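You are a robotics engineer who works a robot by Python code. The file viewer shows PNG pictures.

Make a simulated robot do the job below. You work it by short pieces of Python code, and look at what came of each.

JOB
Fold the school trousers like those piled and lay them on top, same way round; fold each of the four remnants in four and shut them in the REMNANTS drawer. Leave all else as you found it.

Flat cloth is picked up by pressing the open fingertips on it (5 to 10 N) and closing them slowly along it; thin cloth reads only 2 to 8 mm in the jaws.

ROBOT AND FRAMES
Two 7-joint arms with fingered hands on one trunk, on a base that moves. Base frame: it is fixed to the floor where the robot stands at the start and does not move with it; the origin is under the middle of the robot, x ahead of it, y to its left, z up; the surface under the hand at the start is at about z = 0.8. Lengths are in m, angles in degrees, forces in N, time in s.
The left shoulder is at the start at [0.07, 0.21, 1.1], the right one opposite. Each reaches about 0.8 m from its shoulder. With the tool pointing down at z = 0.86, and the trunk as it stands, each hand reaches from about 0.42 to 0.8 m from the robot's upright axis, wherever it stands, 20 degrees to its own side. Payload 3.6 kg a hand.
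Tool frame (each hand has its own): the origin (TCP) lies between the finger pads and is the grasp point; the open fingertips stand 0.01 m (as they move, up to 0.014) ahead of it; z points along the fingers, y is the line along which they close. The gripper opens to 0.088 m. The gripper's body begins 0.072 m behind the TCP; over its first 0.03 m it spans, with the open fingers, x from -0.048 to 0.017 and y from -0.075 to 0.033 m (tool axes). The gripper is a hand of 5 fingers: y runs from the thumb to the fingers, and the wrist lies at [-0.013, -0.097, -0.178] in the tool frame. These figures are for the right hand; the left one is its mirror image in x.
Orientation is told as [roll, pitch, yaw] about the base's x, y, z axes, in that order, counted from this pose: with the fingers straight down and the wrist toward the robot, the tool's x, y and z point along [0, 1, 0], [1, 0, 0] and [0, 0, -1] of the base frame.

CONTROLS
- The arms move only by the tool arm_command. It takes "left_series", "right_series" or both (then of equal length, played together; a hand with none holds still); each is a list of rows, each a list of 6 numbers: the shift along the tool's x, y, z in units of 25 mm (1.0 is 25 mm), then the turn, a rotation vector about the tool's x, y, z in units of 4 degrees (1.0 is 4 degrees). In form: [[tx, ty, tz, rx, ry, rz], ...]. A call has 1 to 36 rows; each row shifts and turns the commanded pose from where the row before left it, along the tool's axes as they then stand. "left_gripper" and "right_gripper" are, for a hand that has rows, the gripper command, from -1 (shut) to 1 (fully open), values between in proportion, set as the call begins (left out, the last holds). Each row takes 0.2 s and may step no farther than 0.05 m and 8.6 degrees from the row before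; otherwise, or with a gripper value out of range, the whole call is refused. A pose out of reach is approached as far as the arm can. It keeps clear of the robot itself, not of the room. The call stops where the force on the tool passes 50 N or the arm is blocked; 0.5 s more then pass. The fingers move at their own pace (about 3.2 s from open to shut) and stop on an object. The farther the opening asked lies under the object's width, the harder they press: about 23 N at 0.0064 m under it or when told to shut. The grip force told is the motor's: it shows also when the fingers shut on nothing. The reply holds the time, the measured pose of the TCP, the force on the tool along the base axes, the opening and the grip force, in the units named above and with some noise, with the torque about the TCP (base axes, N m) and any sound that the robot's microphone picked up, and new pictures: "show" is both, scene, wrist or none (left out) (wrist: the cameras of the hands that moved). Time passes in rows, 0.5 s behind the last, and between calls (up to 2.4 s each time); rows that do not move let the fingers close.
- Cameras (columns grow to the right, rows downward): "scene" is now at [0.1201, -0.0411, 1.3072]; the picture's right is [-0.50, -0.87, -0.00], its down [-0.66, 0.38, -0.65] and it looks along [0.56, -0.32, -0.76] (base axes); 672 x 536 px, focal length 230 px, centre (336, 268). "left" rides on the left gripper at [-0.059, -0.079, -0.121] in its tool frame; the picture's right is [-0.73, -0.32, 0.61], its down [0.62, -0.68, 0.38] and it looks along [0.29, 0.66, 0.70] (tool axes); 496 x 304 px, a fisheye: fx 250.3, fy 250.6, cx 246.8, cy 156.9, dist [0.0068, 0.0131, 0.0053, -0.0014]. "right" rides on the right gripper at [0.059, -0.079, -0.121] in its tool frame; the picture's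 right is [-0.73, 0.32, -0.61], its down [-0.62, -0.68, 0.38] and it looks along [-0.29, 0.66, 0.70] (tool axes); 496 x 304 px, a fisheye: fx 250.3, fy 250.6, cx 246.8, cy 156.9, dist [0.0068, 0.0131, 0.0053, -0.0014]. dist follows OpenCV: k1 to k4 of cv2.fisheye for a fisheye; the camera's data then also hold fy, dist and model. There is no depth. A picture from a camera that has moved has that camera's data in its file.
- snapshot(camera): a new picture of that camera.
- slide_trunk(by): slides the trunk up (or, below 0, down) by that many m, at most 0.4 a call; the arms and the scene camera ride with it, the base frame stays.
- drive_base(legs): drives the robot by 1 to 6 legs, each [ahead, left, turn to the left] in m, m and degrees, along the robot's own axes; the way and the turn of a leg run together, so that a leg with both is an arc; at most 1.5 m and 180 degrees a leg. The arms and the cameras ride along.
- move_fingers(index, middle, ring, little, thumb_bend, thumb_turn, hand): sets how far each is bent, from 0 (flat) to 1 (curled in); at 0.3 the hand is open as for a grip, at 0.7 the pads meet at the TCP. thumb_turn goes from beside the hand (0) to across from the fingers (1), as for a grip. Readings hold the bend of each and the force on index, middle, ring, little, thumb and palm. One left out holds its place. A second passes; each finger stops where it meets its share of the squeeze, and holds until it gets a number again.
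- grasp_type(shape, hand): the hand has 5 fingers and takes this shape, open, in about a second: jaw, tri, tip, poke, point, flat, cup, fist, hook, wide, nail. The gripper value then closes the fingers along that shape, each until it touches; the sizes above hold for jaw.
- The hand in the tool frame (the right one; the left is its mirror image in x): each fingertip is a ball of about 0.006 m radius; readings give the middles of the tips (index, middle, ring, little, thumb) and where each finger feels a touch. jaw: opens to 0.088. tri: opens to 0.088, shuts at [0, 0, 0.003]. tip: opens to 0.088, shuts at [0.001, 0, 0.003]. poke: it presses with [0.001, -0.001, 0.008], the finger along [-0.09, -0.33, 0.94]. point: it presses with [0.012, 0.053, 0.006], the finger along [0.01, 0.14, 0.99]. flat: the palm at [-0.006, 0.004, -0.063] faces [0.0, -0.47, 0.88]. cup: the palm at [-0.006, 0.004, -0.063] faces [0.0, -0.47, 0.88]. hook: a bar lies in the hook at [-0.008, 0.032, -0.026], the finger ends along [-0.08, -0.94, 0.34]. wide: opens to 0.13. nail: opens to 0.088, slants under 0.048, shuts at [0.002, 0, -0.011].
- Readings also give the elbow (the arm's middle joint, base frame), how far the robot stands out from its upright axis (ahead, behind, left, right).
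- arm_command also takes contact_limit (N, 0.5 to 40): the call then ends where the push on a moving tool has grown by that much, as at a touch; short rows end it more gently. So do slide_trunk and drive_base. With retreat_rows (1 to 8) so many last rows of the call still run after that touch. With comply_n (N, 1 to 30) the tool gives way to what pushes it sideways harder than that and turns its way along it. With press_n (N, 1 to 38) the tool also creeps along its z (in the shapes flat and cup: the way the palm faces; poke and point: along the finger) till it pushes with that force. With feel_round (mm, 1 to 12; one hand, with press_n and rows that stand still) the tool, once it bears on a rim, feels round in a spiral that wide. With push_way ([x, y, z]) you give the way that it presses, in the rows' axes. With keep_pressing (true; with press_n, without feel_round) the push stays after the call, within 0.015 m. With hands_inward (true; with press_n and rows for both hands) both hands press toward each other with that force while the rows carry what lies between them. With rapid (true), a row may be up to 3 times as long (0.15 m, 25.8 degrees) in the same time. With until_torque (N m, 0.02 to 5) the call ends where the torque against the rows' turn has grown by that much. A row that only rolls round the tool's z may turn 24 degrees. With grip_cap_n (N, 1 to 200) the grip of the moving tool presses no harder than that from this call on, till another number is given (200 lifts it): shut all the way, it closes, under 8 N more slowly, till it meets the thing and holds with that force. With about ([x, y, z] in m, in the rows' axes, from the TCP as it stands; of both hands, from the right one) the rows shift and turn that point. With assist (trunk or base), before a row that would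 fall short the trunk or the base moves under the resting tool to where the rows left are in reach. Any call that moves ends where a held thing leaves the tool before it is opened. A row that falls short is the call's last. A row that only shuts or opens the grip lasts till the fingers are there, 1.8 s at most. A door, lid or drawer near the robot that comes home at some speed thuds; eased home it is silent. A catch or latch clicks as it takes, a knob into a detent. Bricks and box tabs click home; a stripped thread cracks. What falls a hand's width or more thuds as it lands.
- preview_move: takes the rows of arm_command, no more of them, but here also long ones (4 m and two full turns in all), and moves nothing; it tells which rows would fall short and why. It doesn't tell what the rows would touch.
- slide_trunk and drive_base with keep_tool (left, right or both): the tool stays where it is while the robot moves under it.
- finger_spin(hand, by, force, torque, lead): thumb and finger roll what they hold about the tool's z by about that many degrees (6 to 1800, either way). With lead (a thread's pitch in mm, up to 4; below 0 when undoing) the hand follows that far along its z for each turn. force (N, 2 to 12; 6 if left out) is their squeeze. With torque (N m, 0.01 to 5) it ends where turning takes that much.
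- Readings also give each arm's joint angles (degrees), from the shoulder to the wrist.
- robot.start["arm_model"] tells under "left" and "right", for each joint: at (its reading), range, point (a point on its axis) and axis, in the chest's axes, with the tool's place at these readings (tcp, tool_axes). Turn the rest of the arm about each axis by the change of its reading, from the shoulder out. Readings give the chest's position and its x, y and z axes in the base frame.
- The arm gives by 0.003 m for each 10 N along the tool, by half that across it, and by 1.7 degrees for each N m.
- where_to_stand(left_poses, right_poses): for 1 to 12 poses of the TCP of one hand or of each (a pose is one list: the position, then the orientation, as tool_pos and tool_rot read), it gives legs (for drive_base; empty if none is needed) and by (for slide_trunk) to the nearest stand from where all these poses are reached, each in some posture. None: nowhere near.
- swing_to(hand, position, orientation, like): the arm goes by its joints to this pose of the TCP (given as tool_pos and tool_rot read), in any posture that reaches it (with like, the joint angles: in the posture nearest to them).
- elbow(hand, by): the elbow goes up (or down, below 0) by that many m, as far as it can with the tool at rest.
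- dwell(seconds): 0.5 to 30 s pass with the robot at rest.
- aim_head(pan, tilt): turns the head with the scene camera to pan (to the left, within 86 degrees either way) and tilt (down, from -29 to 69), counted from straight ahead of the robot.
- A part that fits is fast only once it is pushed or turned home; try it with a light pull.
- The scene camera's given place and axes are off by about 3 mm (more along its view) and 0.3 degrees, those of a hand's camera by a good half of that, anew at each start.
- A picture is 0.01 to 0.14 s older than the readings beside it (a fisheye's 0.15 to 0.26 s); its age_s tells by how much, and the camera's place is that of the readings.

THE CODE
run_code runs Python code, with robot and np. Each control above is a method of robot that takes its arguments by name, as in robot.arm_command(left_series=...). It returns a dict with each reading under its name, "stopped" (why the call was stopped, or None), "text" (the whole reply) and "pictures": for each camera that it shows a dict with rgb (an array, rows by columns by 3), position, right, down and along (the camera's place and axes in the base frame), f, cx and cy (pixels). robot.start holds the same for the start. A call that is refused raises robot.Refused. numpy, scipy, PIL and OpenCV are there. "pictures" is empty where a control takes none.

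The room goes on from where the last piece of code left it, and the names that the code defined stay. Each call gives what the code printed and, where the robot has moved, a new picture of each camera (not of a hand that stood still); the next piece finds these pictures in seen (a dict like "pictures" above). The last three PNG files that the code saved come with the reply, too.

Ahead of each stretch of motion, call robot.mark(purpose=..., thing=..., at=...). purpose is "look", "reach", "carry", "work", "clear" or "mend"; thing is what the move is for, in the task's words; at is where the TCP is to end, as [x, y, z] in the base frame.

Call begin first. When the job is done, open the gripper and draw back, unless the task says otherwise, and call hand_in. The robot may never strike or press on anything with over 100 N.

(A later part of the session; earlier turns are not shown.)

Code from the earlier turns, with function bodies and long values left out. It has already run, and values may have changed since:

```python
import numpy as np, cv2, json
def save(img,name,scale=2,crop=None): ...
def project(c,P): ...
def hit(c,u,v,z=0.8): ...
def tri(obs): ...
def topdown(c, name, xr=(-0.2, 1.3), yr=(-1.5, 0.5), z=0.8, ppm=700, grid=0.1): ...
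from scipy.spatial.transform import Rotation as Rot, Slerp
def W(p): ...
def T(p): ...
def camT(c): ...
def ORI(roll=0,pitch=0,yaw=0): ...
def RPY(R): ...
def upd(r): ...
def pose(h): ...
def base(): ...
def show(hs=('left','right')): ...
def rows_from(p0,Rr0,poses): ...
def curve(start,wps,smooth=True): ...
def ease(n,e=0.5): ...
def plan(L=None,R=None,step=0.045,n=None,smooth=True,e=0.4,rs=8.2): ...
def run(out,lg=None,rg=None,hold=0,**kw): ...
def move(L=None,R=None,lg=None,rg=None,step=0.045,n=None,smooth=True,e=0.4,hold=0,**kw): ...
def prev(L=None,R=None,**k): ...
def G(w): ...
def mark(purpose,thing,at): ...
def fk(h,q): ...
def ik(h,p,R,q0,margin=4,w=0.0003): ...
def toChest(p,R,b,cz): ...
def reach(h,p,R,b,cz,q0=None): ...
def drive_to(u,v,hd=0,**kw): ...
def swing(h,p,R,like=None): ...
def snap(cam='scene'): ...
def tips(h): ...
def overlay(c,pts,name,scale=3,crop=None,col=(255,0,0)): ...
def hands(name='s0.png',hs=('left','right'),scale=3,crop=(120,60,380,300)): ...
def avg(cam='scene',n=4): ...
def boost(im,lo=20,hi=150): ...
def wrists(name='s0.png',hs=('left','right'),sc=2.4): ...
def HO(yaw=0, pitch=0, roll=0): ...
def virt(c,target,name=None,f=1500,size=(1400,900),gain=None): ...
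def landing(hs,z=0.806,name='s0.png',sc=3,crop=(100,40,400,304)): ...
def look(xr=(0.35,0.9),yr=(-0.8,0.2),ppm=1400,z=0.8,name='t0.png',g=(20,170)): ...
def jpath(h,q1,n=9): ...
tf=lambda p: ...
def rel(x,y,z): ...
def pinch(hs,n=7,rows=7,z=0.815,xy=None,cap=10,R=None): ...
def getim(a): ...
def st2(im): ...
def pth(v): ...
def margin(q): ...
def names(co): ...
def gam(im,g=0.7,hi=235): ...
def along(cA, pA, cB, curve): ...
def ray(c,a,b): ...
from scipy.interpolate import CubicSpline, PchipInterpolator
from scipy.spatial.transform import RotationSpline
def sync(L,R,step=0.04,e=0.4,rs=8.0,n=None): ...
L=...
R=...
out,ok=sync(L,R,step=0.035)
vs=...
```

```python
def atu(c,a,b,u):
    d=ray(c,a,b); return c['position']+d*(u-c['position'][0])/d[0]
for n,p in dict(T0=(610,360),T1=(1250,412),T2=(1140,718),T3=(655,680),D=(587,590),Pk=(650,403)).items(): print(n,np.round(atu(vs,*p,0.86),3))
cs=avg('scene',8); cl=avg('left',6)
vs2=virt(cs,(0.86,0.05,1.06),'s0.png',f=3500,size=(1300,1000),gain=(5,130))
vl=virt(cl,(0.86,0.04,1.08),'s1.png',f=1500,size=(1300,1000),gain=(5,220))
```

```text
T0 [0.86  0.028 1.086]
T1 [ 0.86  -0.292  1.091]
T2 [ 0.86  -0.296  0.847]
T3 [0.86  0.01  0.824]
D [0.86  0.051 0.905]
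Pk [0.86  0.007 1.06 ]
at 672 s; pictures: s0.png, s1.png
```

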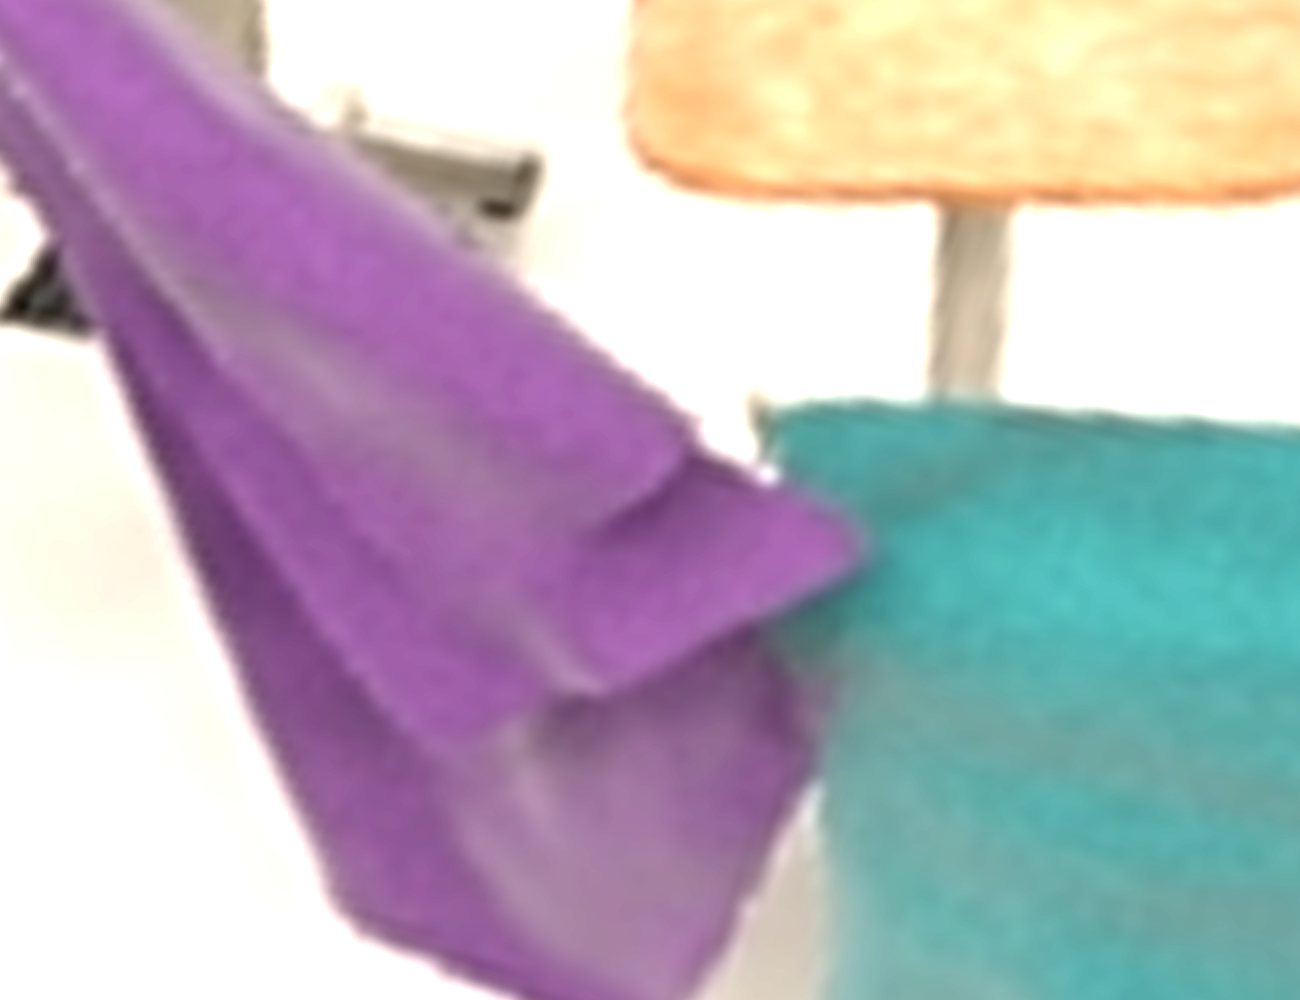

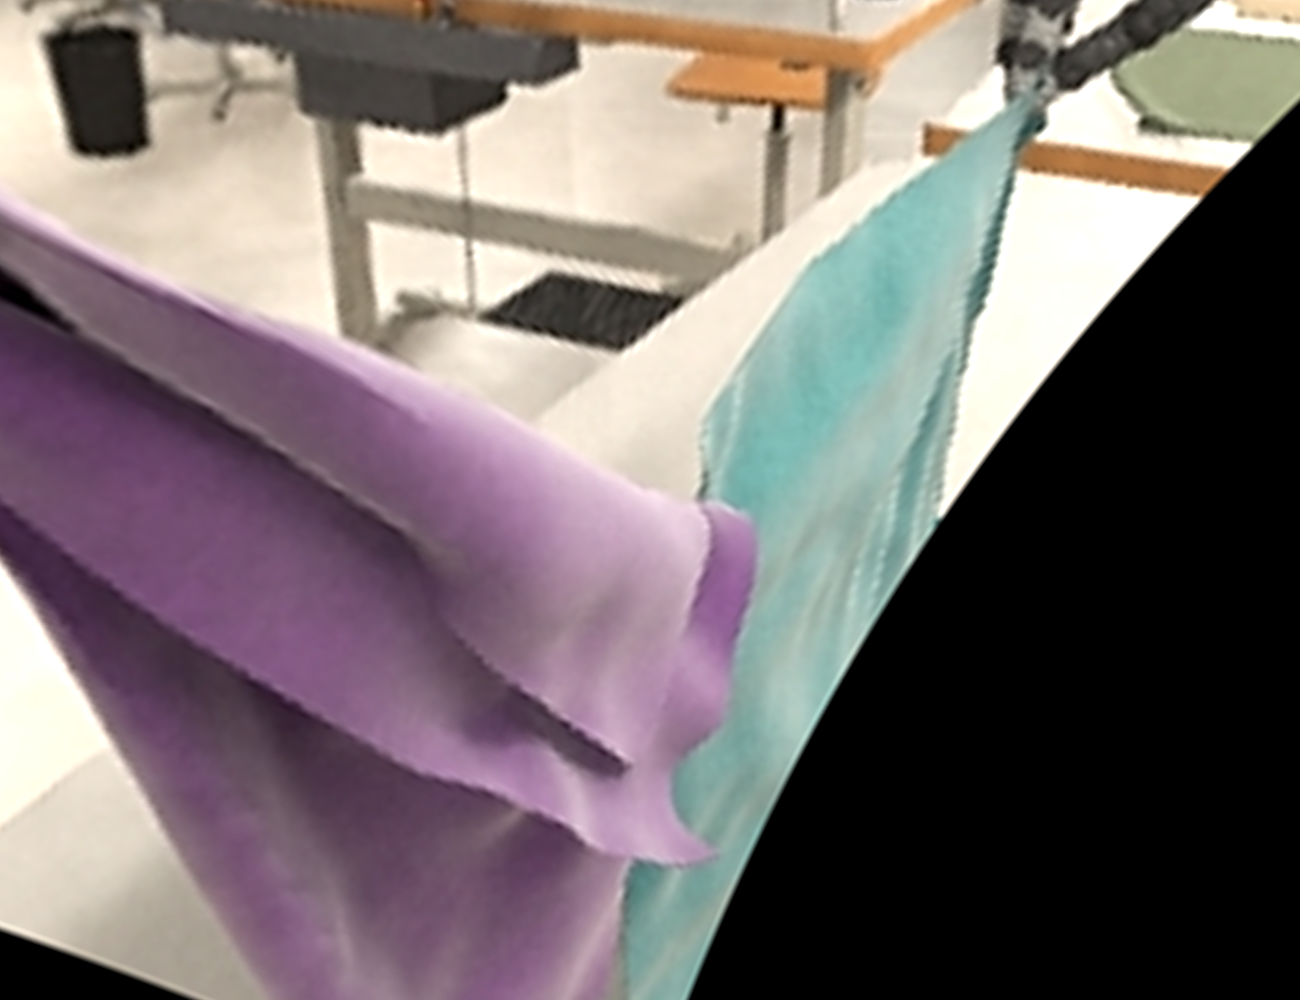

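```python
R=[((0.925,-0.275,1.085),HO(8,-38,8)),((0.915,-0.275,1.045),HO(8,-34,6)),((0.80,-0.275,0.945),HO(6,-20,3)),((0.71,-0.275,0.865),HO(5,-8)),((0.668,-0.275,0.826),HO(5,-4))]
L=[((0.915,0.255,1.215),HO(-42,-50)),((0.905,0.258,1.17),HO(-42,-46)),((0.795,0.262,1.06),HO(-45,-32)),((0.71,0.264,0.975),HO(-48,-20)),((0.675,0.265,0.935),HO(-50,-15))]
out,ok=sync(L,R,step=0.028)
if ok:
    mark('work','teal remnant: lay it flat',(0.668,-0.275,0.826))
    run(out); show()
    cs=look((0.5,1.05),(-0.45,0.4),ppm=1500,name='t0.png')
    wrists('s1.png')
```

```text
21 rows; dist [0.544 0.545 0.545 0.546 0.547 0.548 0.548 0.548 0.549 0.549 0.549 0.549
 0.549 0.549 0.55  0.55  0.55  0.55  0.55  0.551 0.551] every row is in reach
t 676.5 stopped None base [ 0.243 -0.096  0.149] chest z 1.2604
  left [0.6753 0.2653 0.9353] [ -0.1 -14.9 -50.2] F [0.5 0.5 0.3] open 0.0 grip 11.9 ff [0.0, 0.1, 0.1, 0.1, 0.1, 0.1] q [4.7, 85.3, -33.7, 101.7, 139.0, -30.5, -79.4]
  right [ 0.6691 -0.2747  0.8245] [ 0.  -4.2  4.8] F [-0.6  0.1 -0.2] open 0.0 grip 11.8 ff [0.0, 0.0, 0.0, 0.0, 0.0, 0.1] q [8.3, 47.0, -47.1, 117.1, 2.9, -59.3, 57.4]
at 677 s; pictures: scene, right, left, t0.png, s1.png
```

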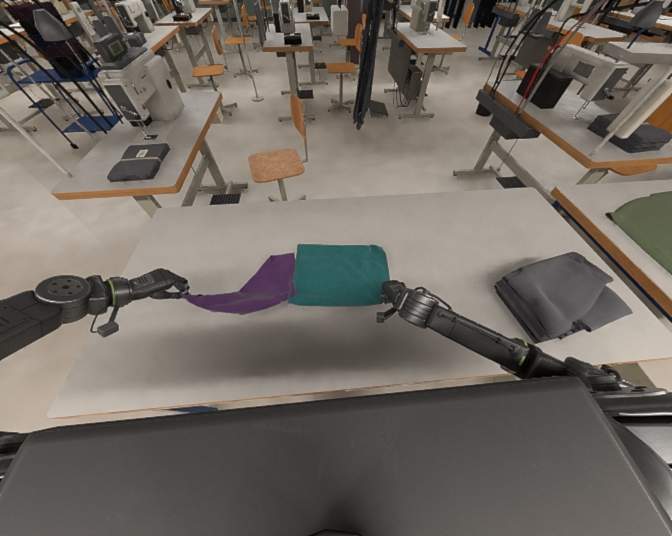

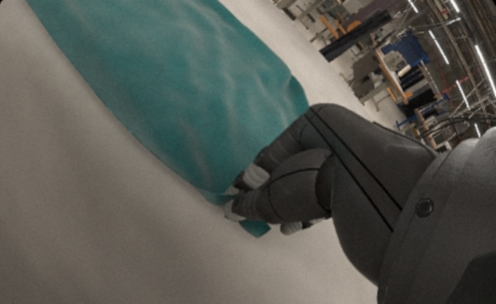

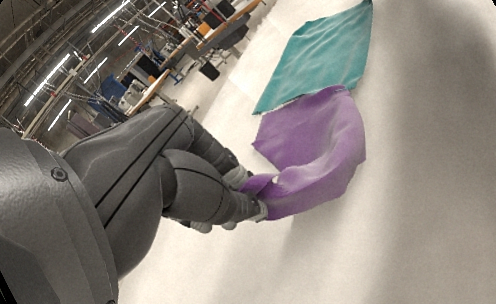

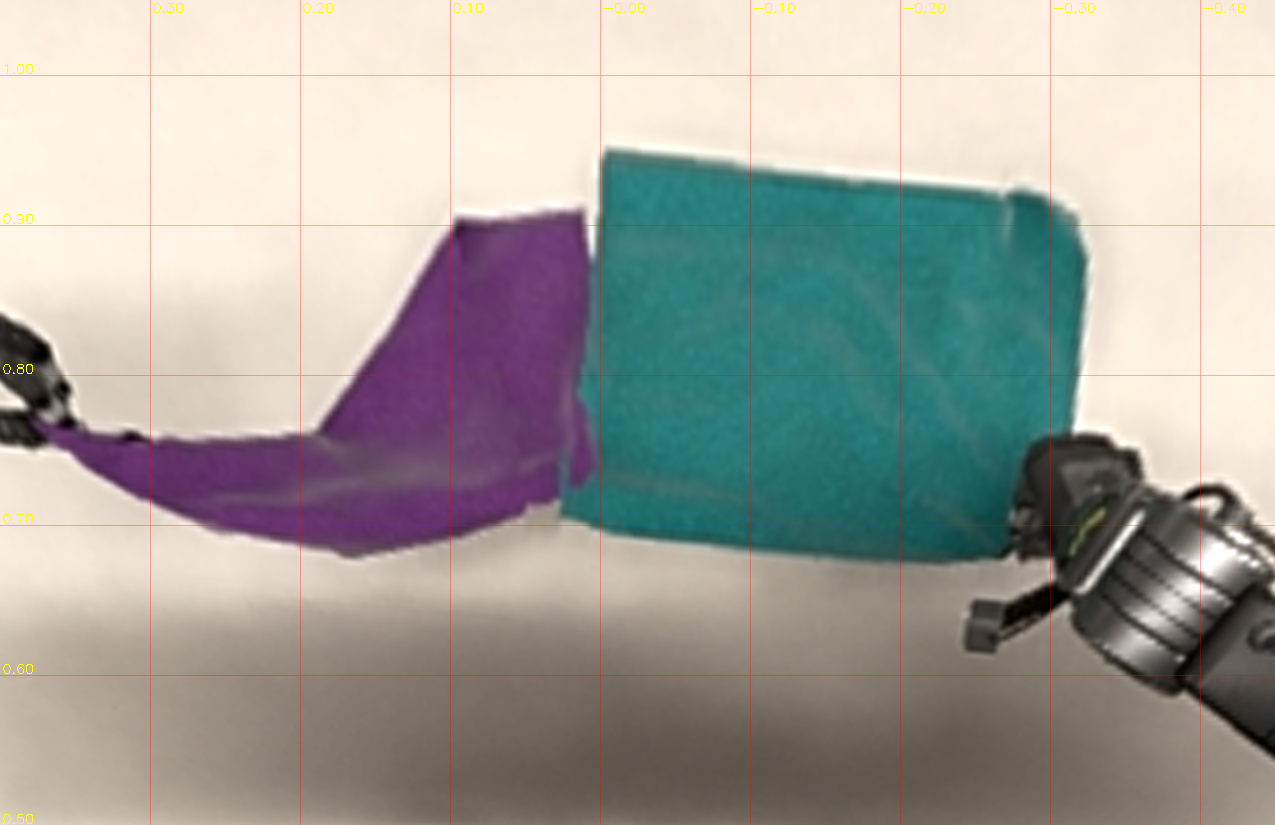

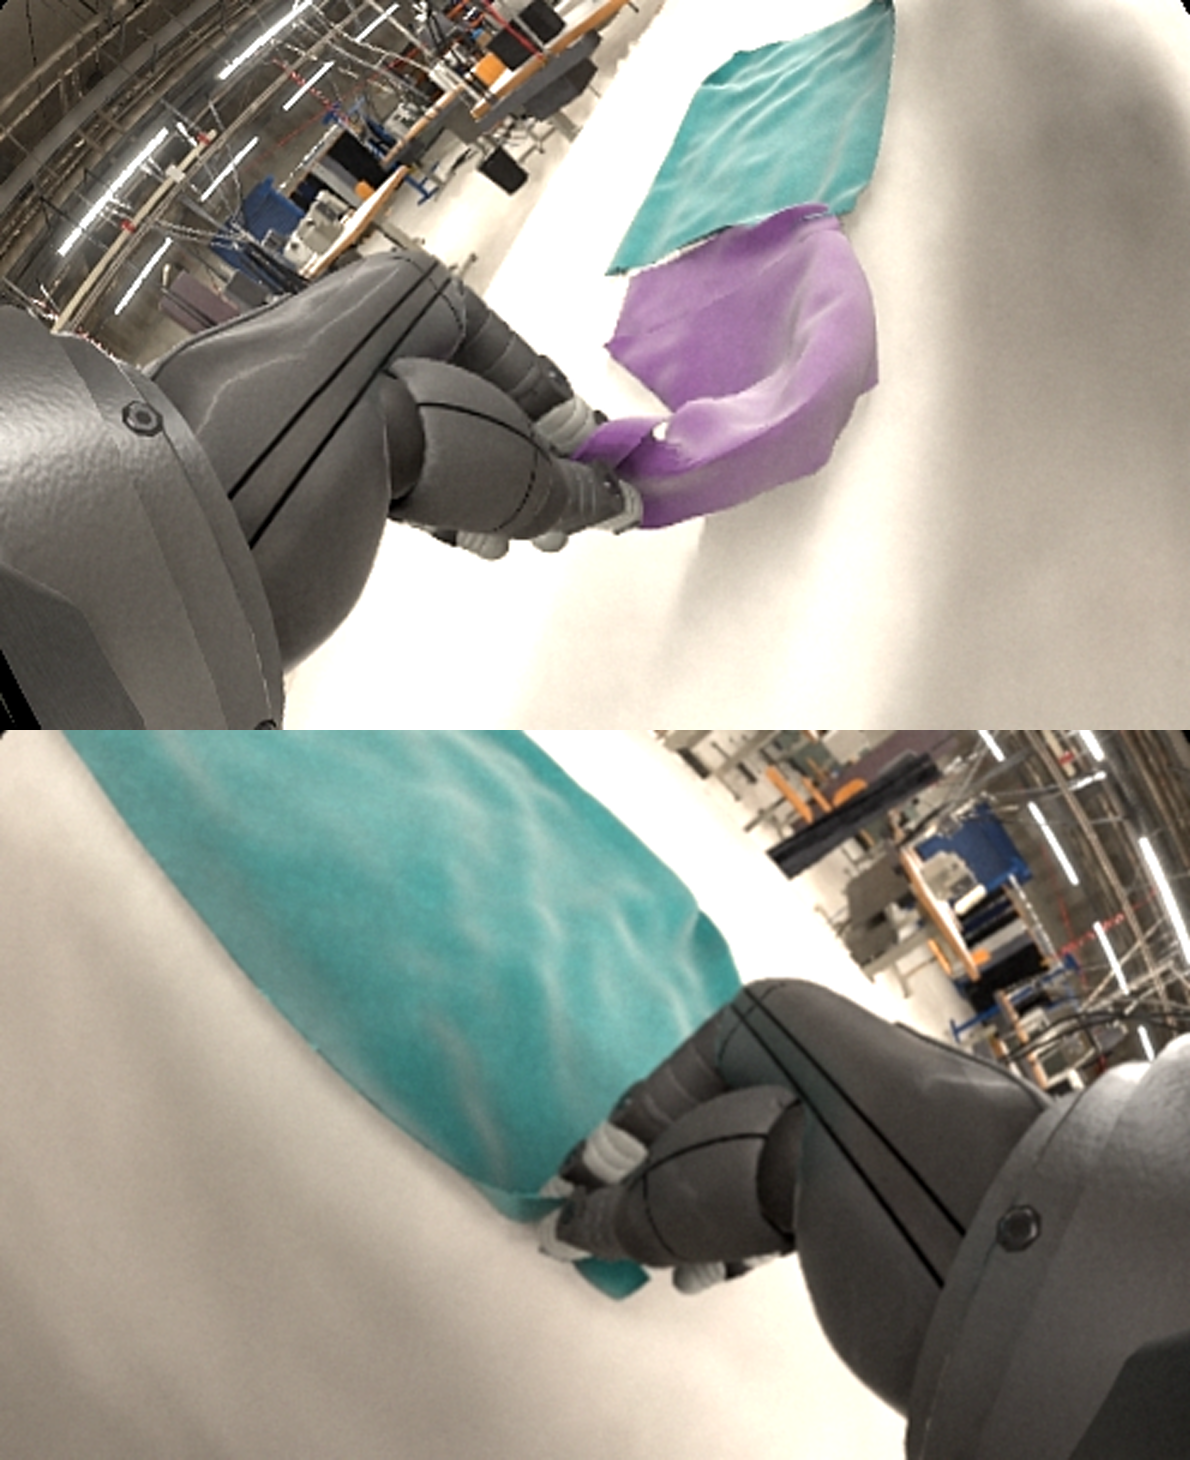

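```python
cs=avg('scene',12); cl=avg('left',8)
topdown(dict(cs,rgb=boost(cs['rgb'],5,110)),'t0.png',xr=(0.66,0.86),yr=(-0.08,0.12),ppm=5000,z=0.805,grid=0.02)
vl=virt(cl,(0.755,0.02,0.805),'s1.png',f=3200,size=(1300,1000),gain=(5,230))
```

```text
at 677 s; pictures: t0.png, s1.png
```

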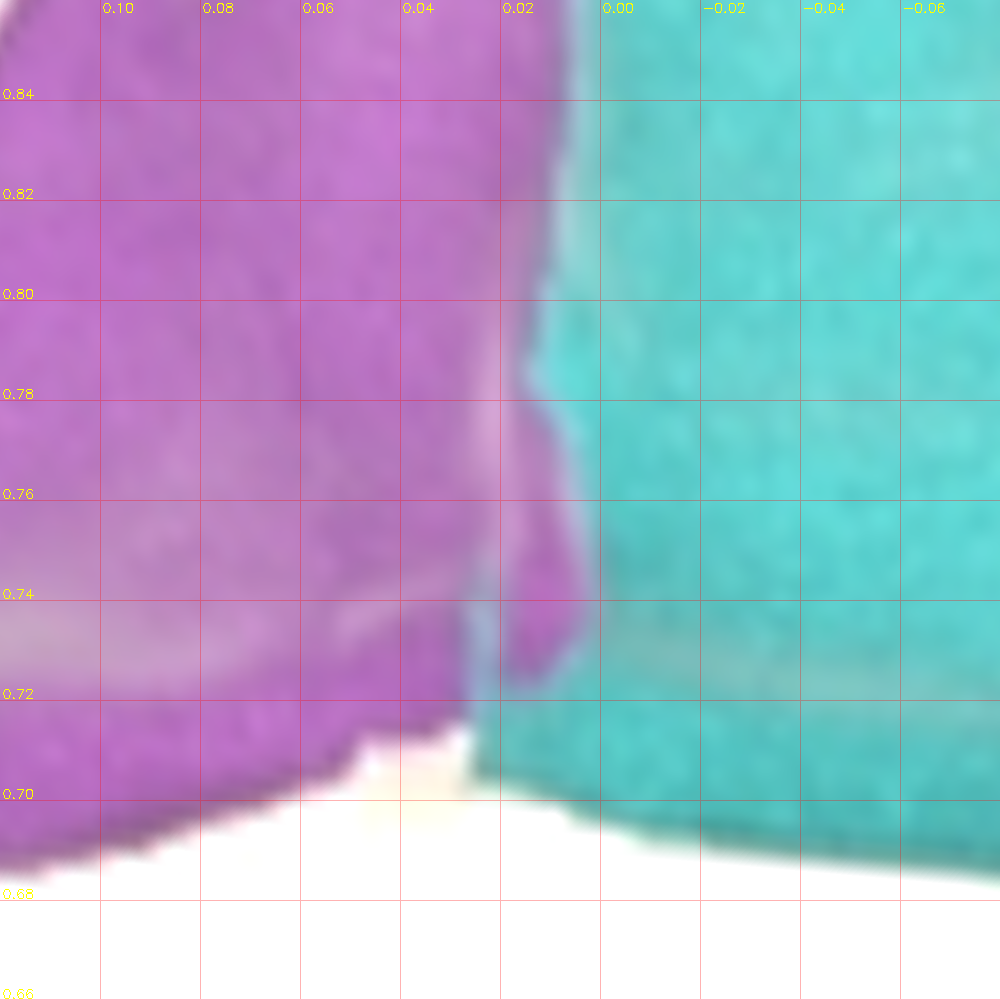

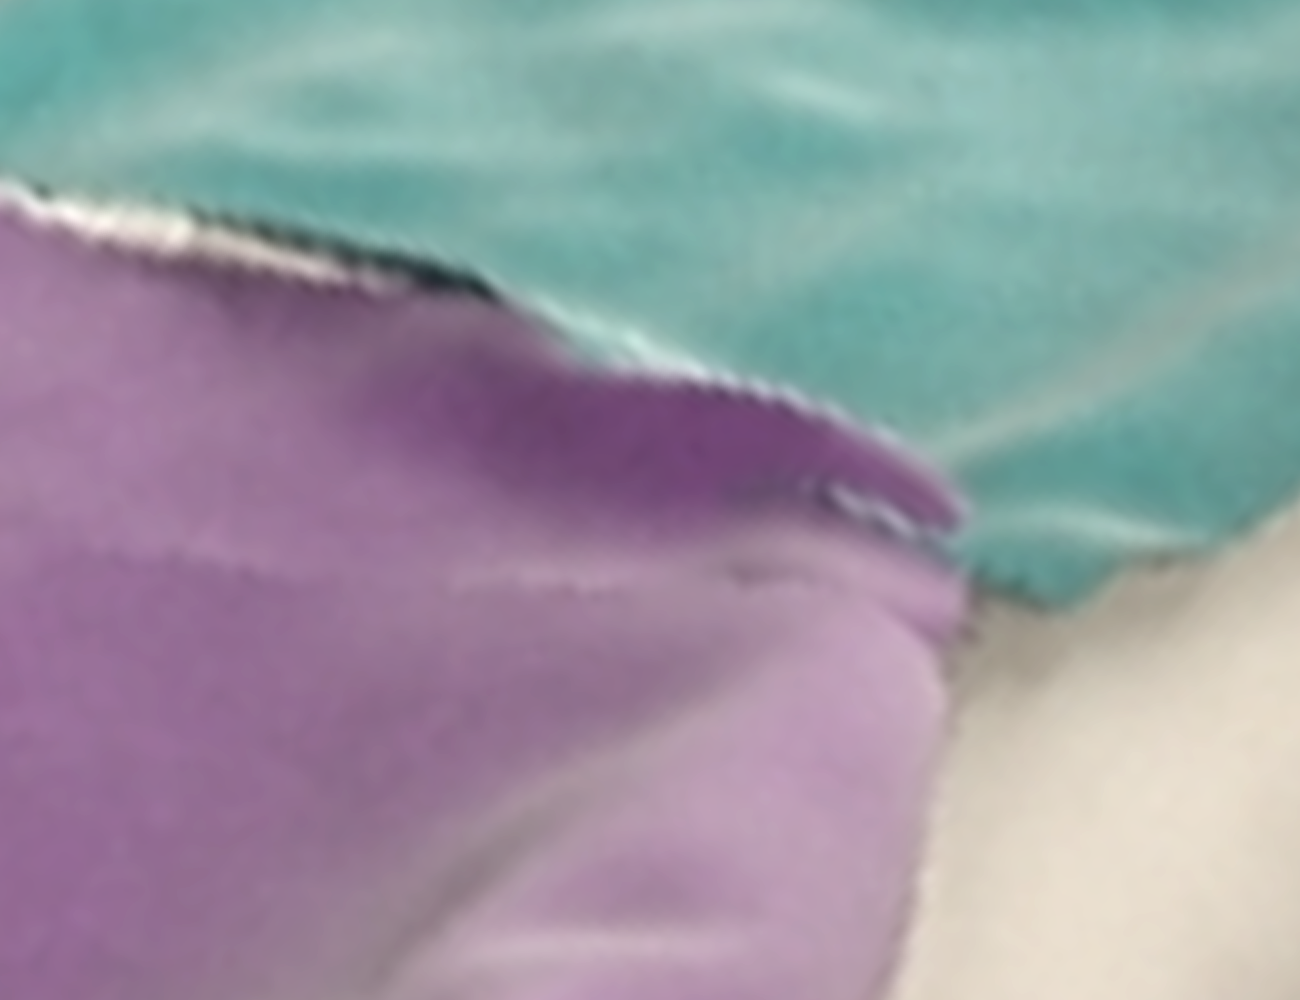

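```python
cr=avg('right',8)
vr=virt(cr,(0.90,-0.30,0.805),'s0.png',f=3000,size=(1100,700),gain=(5,140))
vl=virt(cl,(0.71,0.14,0.83),'s1.png',f=1200,size=(1300,1000),gain=(15,240))
vs=virt(cs,(0.72,0.15,0.84),'s2.png',f=2600,size=(1400,900),gain=(5,110))
```

```text
at 677 s; pictures: s0.png, s1.png, s2.png
```

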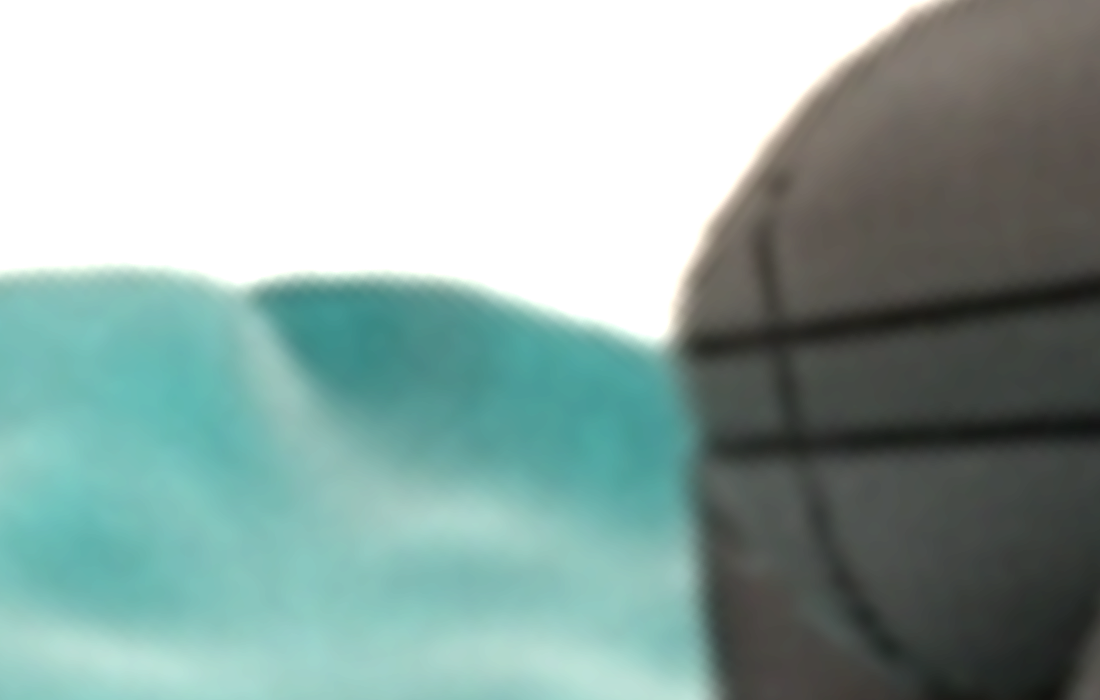

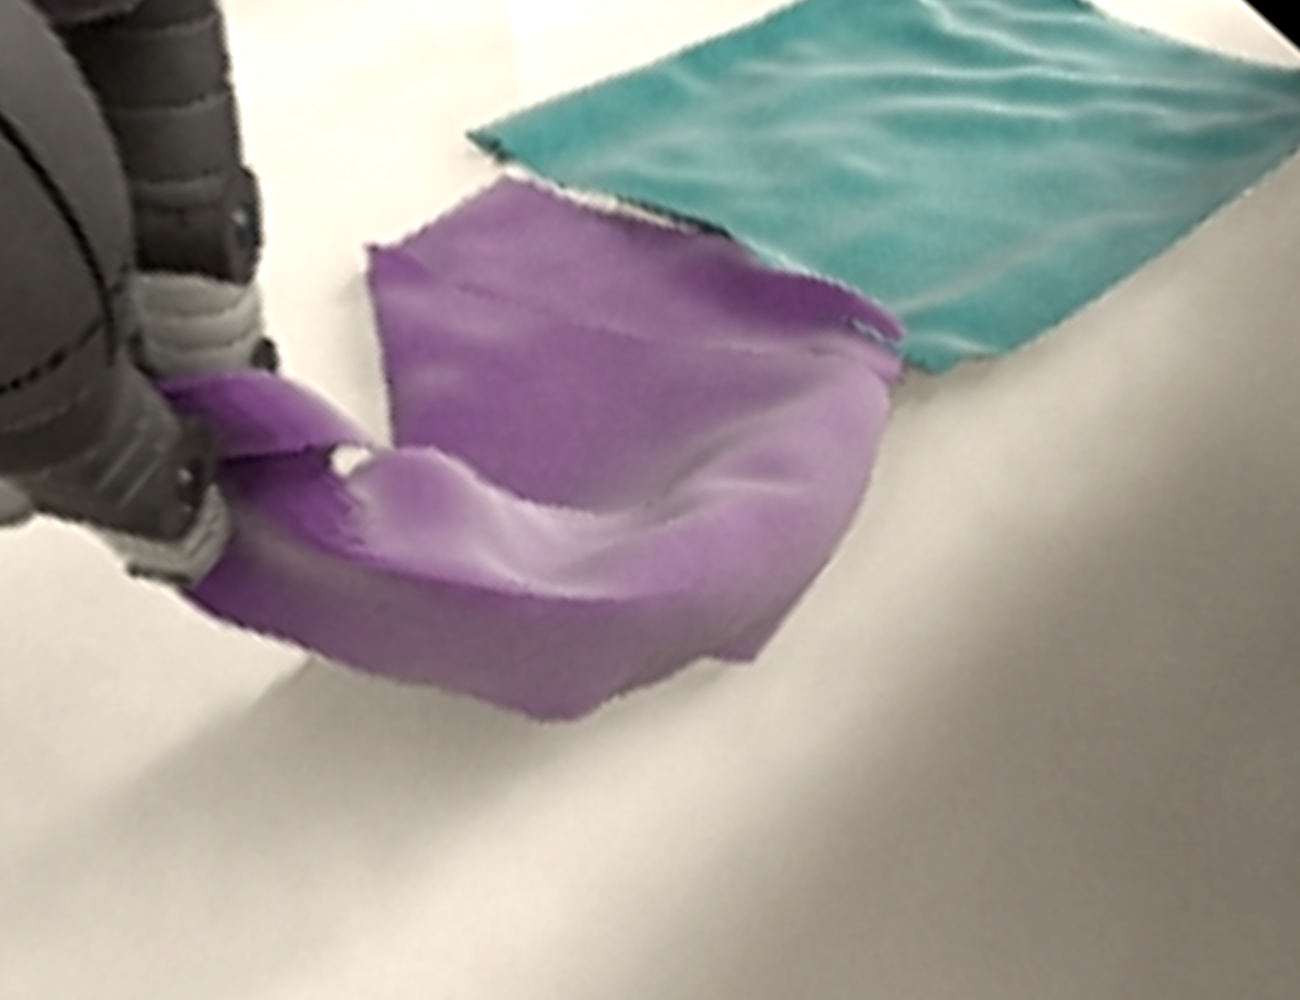

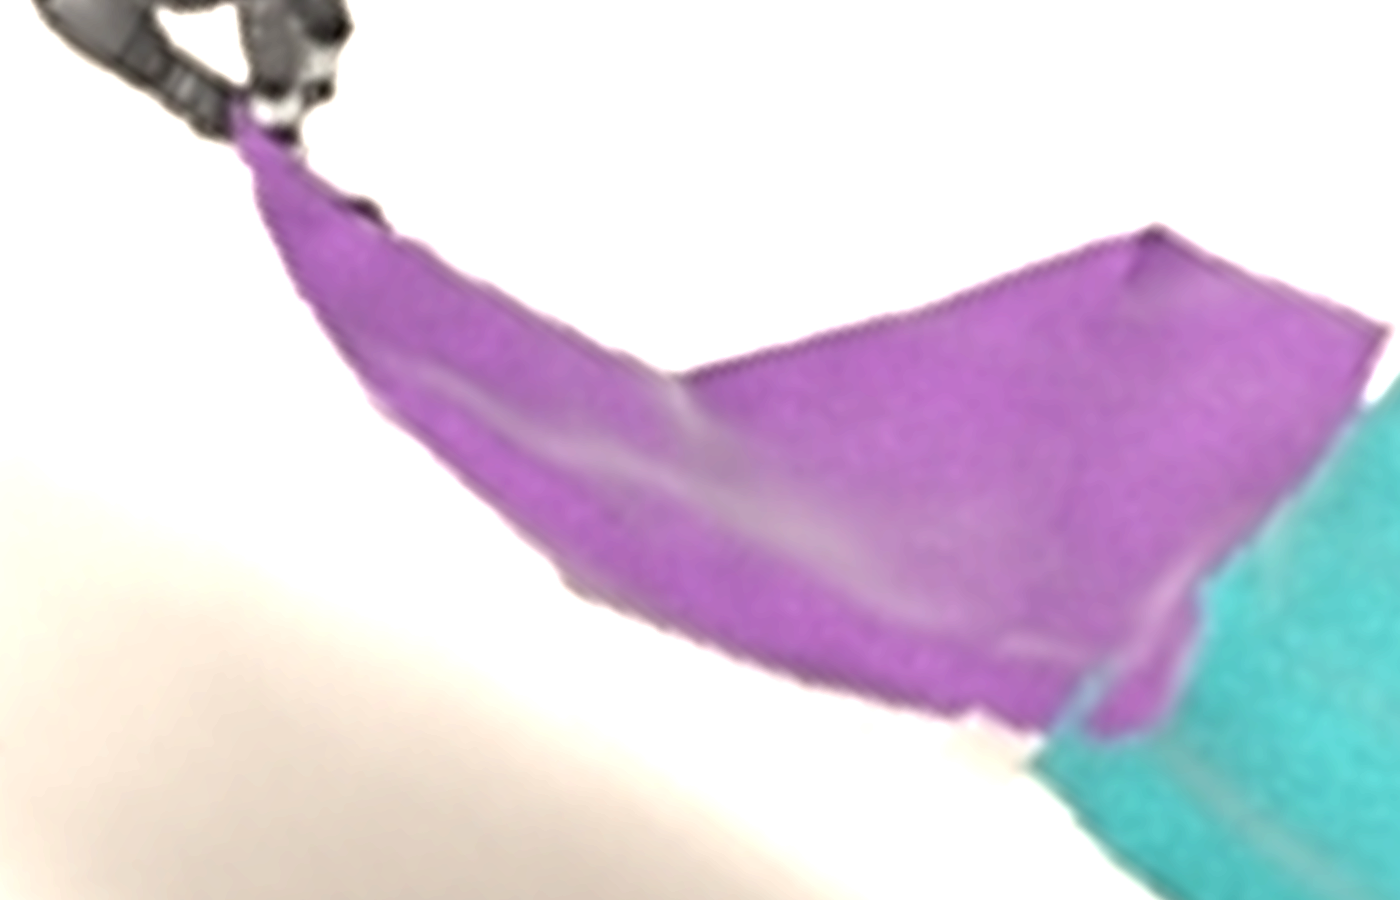

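```python
mark('clear','teal remnant',(0.70,-0.28,0.96))
move(R=[((0.660,-0.280,0.822),HO(5,-4))],rg=G(0.03),n=4)
move(R=[((0.655,-0.283,0.87),HO(5,-4)),((0.72,-0.28,0.97),HO(15,-8,15))],rg=G(0.04),step=0.04)
show(('right',))
cs=look((0.5,1.05),(-0.45,0.4),ppm=1200,name='t0.png')
```

```text
t 680.2 stopped None base [ 0.243 -0.096  0.149] chest z 1.2604
  right [ 0.7215 -0.2794  0.9691] [15.  -7.9 15.1] F [-1.1  0.7 -0.2] open 0.0401 grip 0.0 ff [0.1, 0.0, 0.1, 0.0, 0.0, 0.1] q [22.9, 60.3, -38.3, 121.8, 46.4, -49.2, 40.0]
at 680 s; pictures: scene, right, t0.png
```

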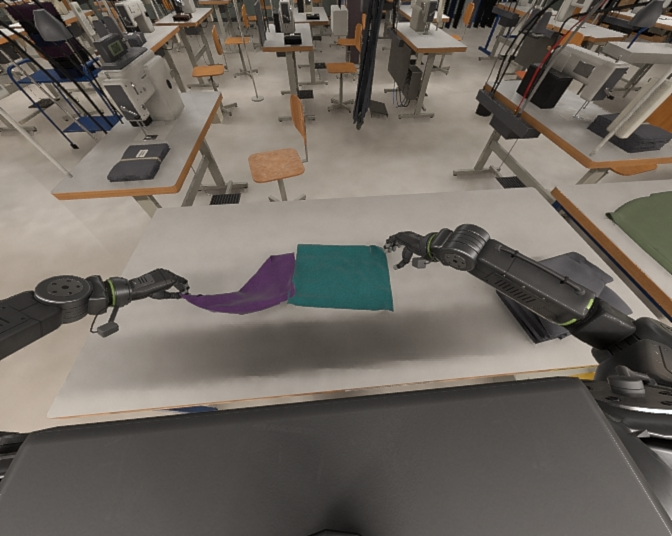

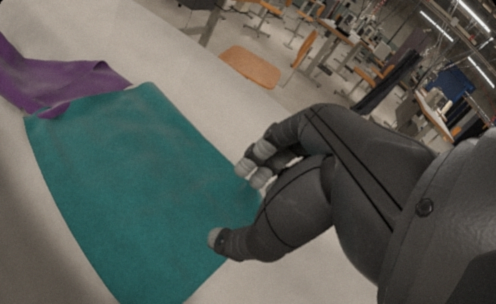

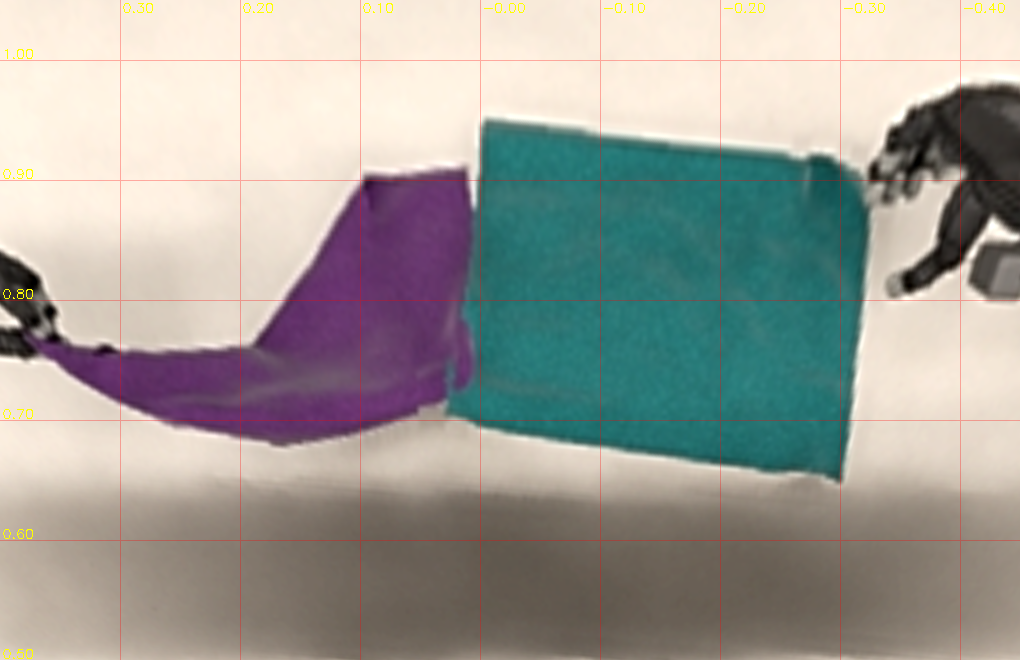

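```python
mark('work','purple remnant: let its roll fall open',(0.735,0.09,1.10))
drive_to(0.23,0.07,0,keep_tool='left'); show()
L=[((0.70,0.20,1.03),HO(-45,-22)),((0.735,0.09,1.105),HO(-35,-32))]
r=prev(L=L,step=0.03)
if 'every row' in r['text']:
    move(L=L,step=0.03,hold=3); show(('left',))
    cs=avg('scene',6); cr=avg('right',6)
    vs=virt(cs,(0.76,0.07,0.92),'s0.png',f=1900,size=(1100,1100),gain=(5,130))
    vr=virt(cr,(0.76,0.07,0.92),'s1.png',f=800,size=(1100,1100),gain=(5,150))
```

```text
t 684.2 stopped None base [ 0.233  0.073 -0.051] chest z 1.2604
  left [0.6751 0.2652 0.9351] [ -0.1 -14.9 -50.3] F [-0.3  1.1  0.2] open 0.0 grip 12.6 ff [0.0, 0.0, 0.0, 0.0, 0.1, 0.1] q [24.5, 68.5, -49.7, 118.4, 71.0, -28.5, -12.1]
  right [ 0.708  -0.1155  0.9684] [15.  -7.9 14.9] F [-0.3  0.1 -0.4] open 0.0401 grip 0.1 ff [0.0, 0.1, 0.1, 0.0, 0.0, 0.0] q [22.8, 60.4, -38.3, 121.8, 46.4, -49.1, 40.0]
10 rows: every row is in reach
left fingertips at the last pose, as now bent (base frame): [[0.719, -0.183, 1.103], [0.731, -0.174, 1.102], [0.738, -0.163, 1.104], [0.747, -0.153, 1.114], [0.72, -0.174, 1.099]]
t 687.7 stopped None base [ 0.233  0.073 -0.051] chest z 1.2604
  left [0.7356 0.091  1.1045] [ -0.2 -32.  -35.1] F [-0.7  0.3 -0.4] open 0.0 grip 11.8 ff [0.1, 0.1, 0.1, 0.1, 0.0, 0.0] q [37.8, 32.5, -43.4, 128.8, 23.7, -62.5, 32.3]
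at 688 s; pictures: scene, right, left, s0.png, s1.png
```

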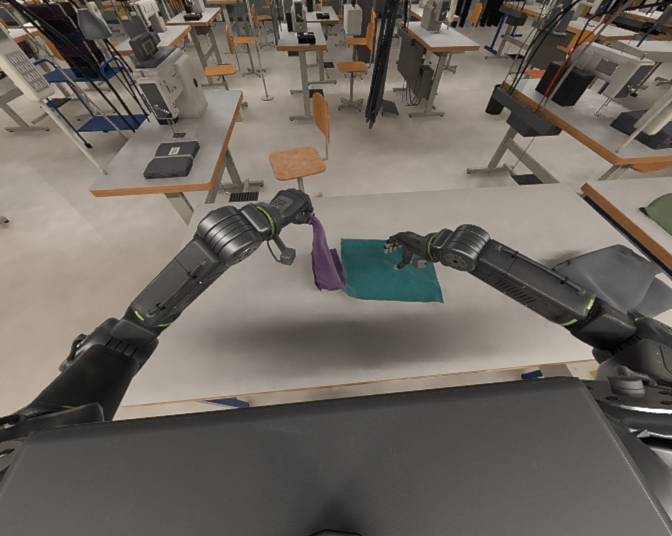

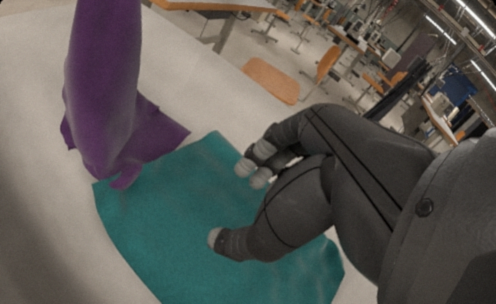

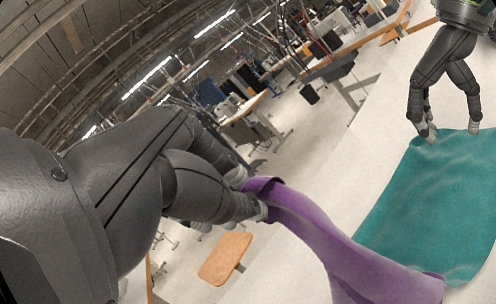

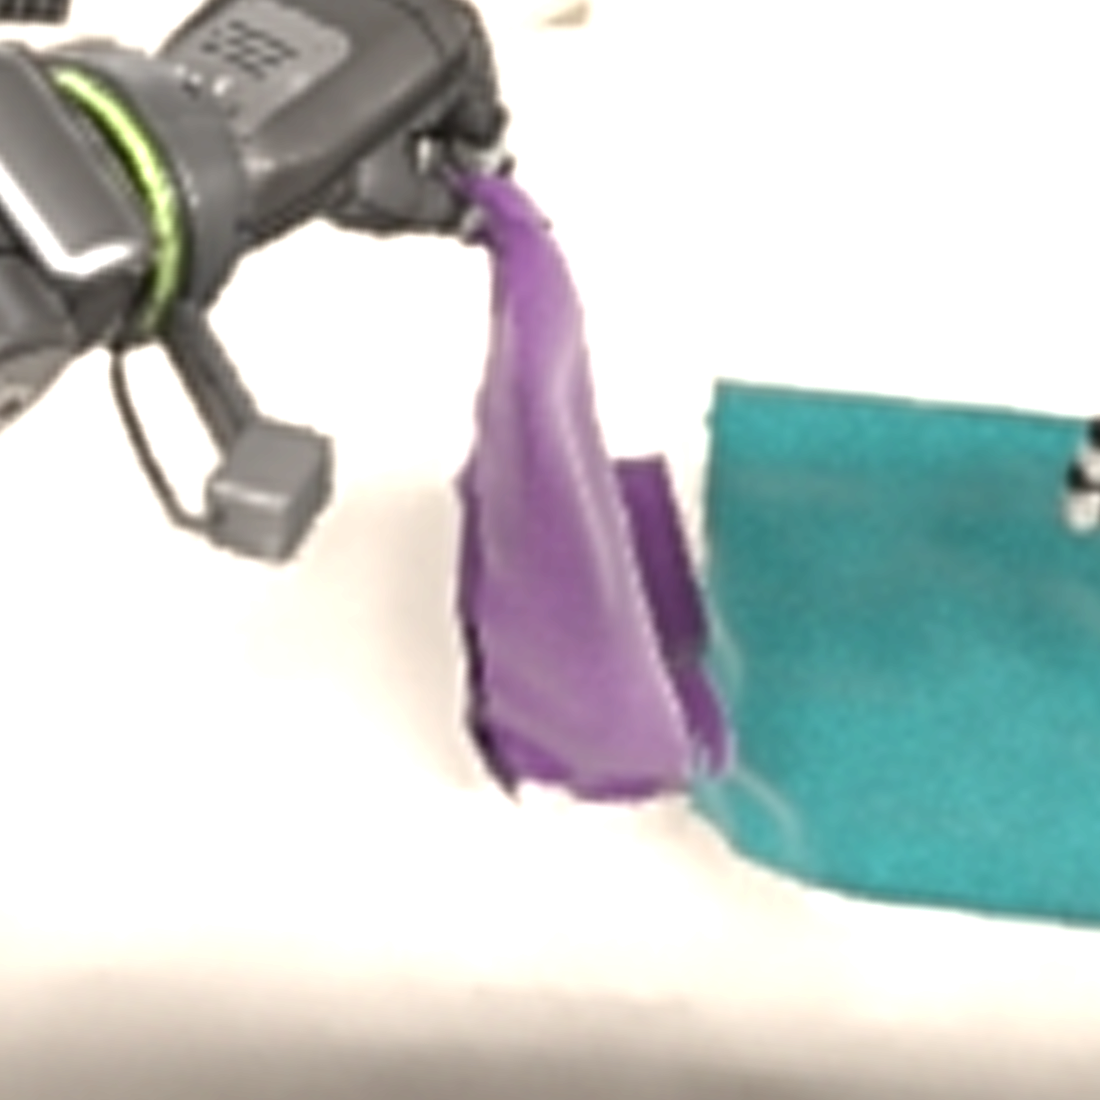

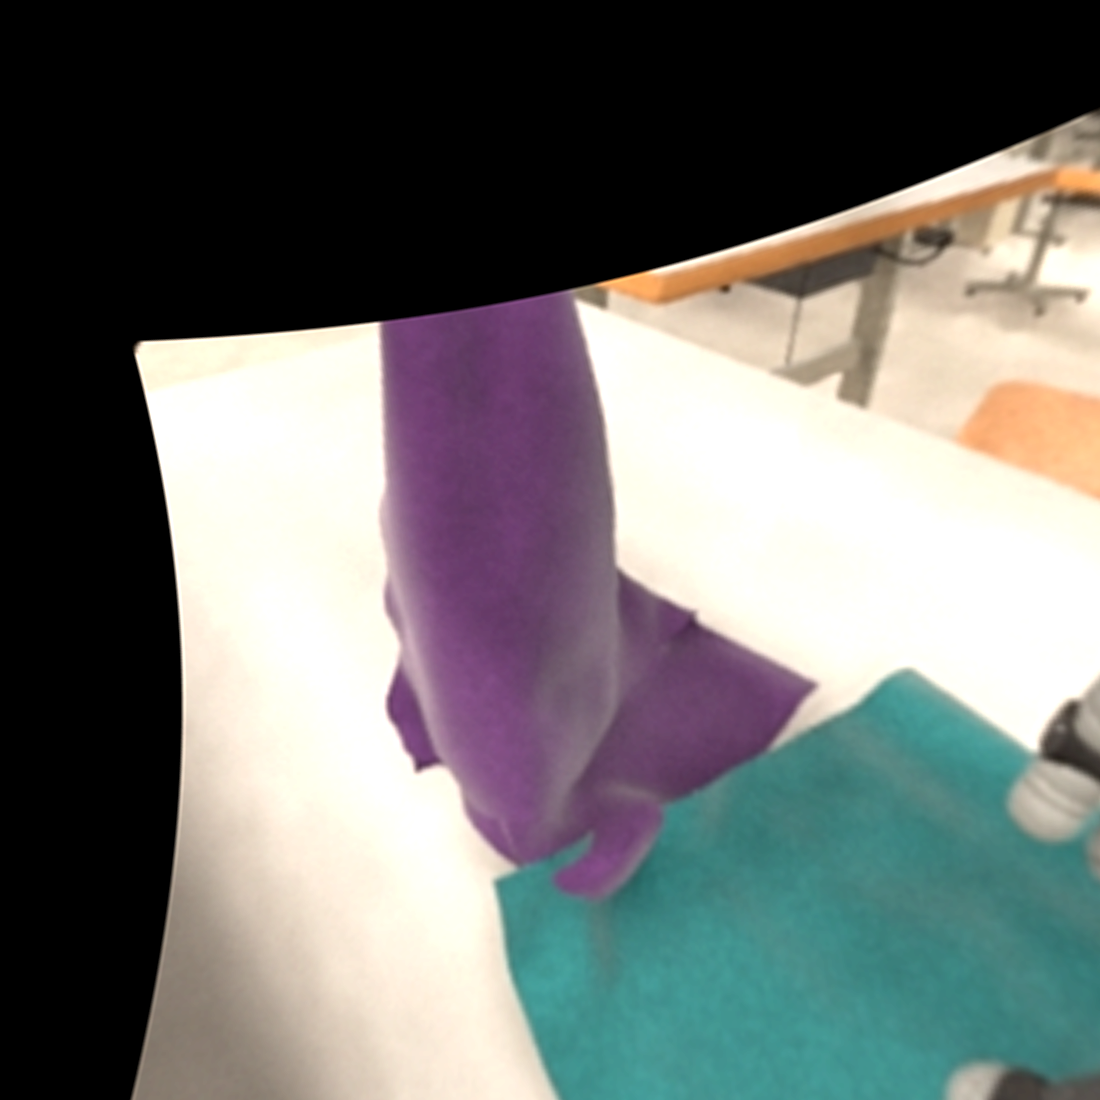

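```python
L=[((0.79,0.15,1.095),HO(-35,-30)),((0.855,0.235,1.045),HO(-35,-26))]
r=prev(L=L,step=0.025)
if 'every row' in r['text']:
    mark('work','purple remnant: lay it open',(0.855,0.235,1.045))
    move(L=L,step=0.025,hold=3); show(('left',))
    cs=avg('scene',6); cr=avg('right',6)
    vs=virt(cs,(0.80,0.14,0.90),'s0.png',f=1900,size=(1200,1000),gain=(5,130))
    vr=virt(cr,(0.80,0.14,0.88),'s1.png',f=1100,size=(1200,1000),gain=(5,150))
```

```text
10 rows: every row is in reach
left fingertips at the last pose, as now bent (base frame): [[0.882, -0.091, 1.044], [0.893, -0.081, 1.043], [0.901, -0.07, 1.045], [0.91, -0.061, 1.055], [0.882, -0.081, 1.04]]
t 691.4 stopped None base [ 0.233  0.073 -0.051] chest z 1.2604
  left [0.8541 0.2353 1.046 ] [  0.3 -26.3 -35. ] F [-0.4 -0.7 -0.2] open 0.0 grip 12.1 ff [0.1, 0.0, 0.0, 0.0, 0.0, 0.1] q [43.8, 45.3, -42.5, 98.1, 58.5, -40.1, 1.7]
at 691 s; pictures: scene, left, s0.png, s1.png
```

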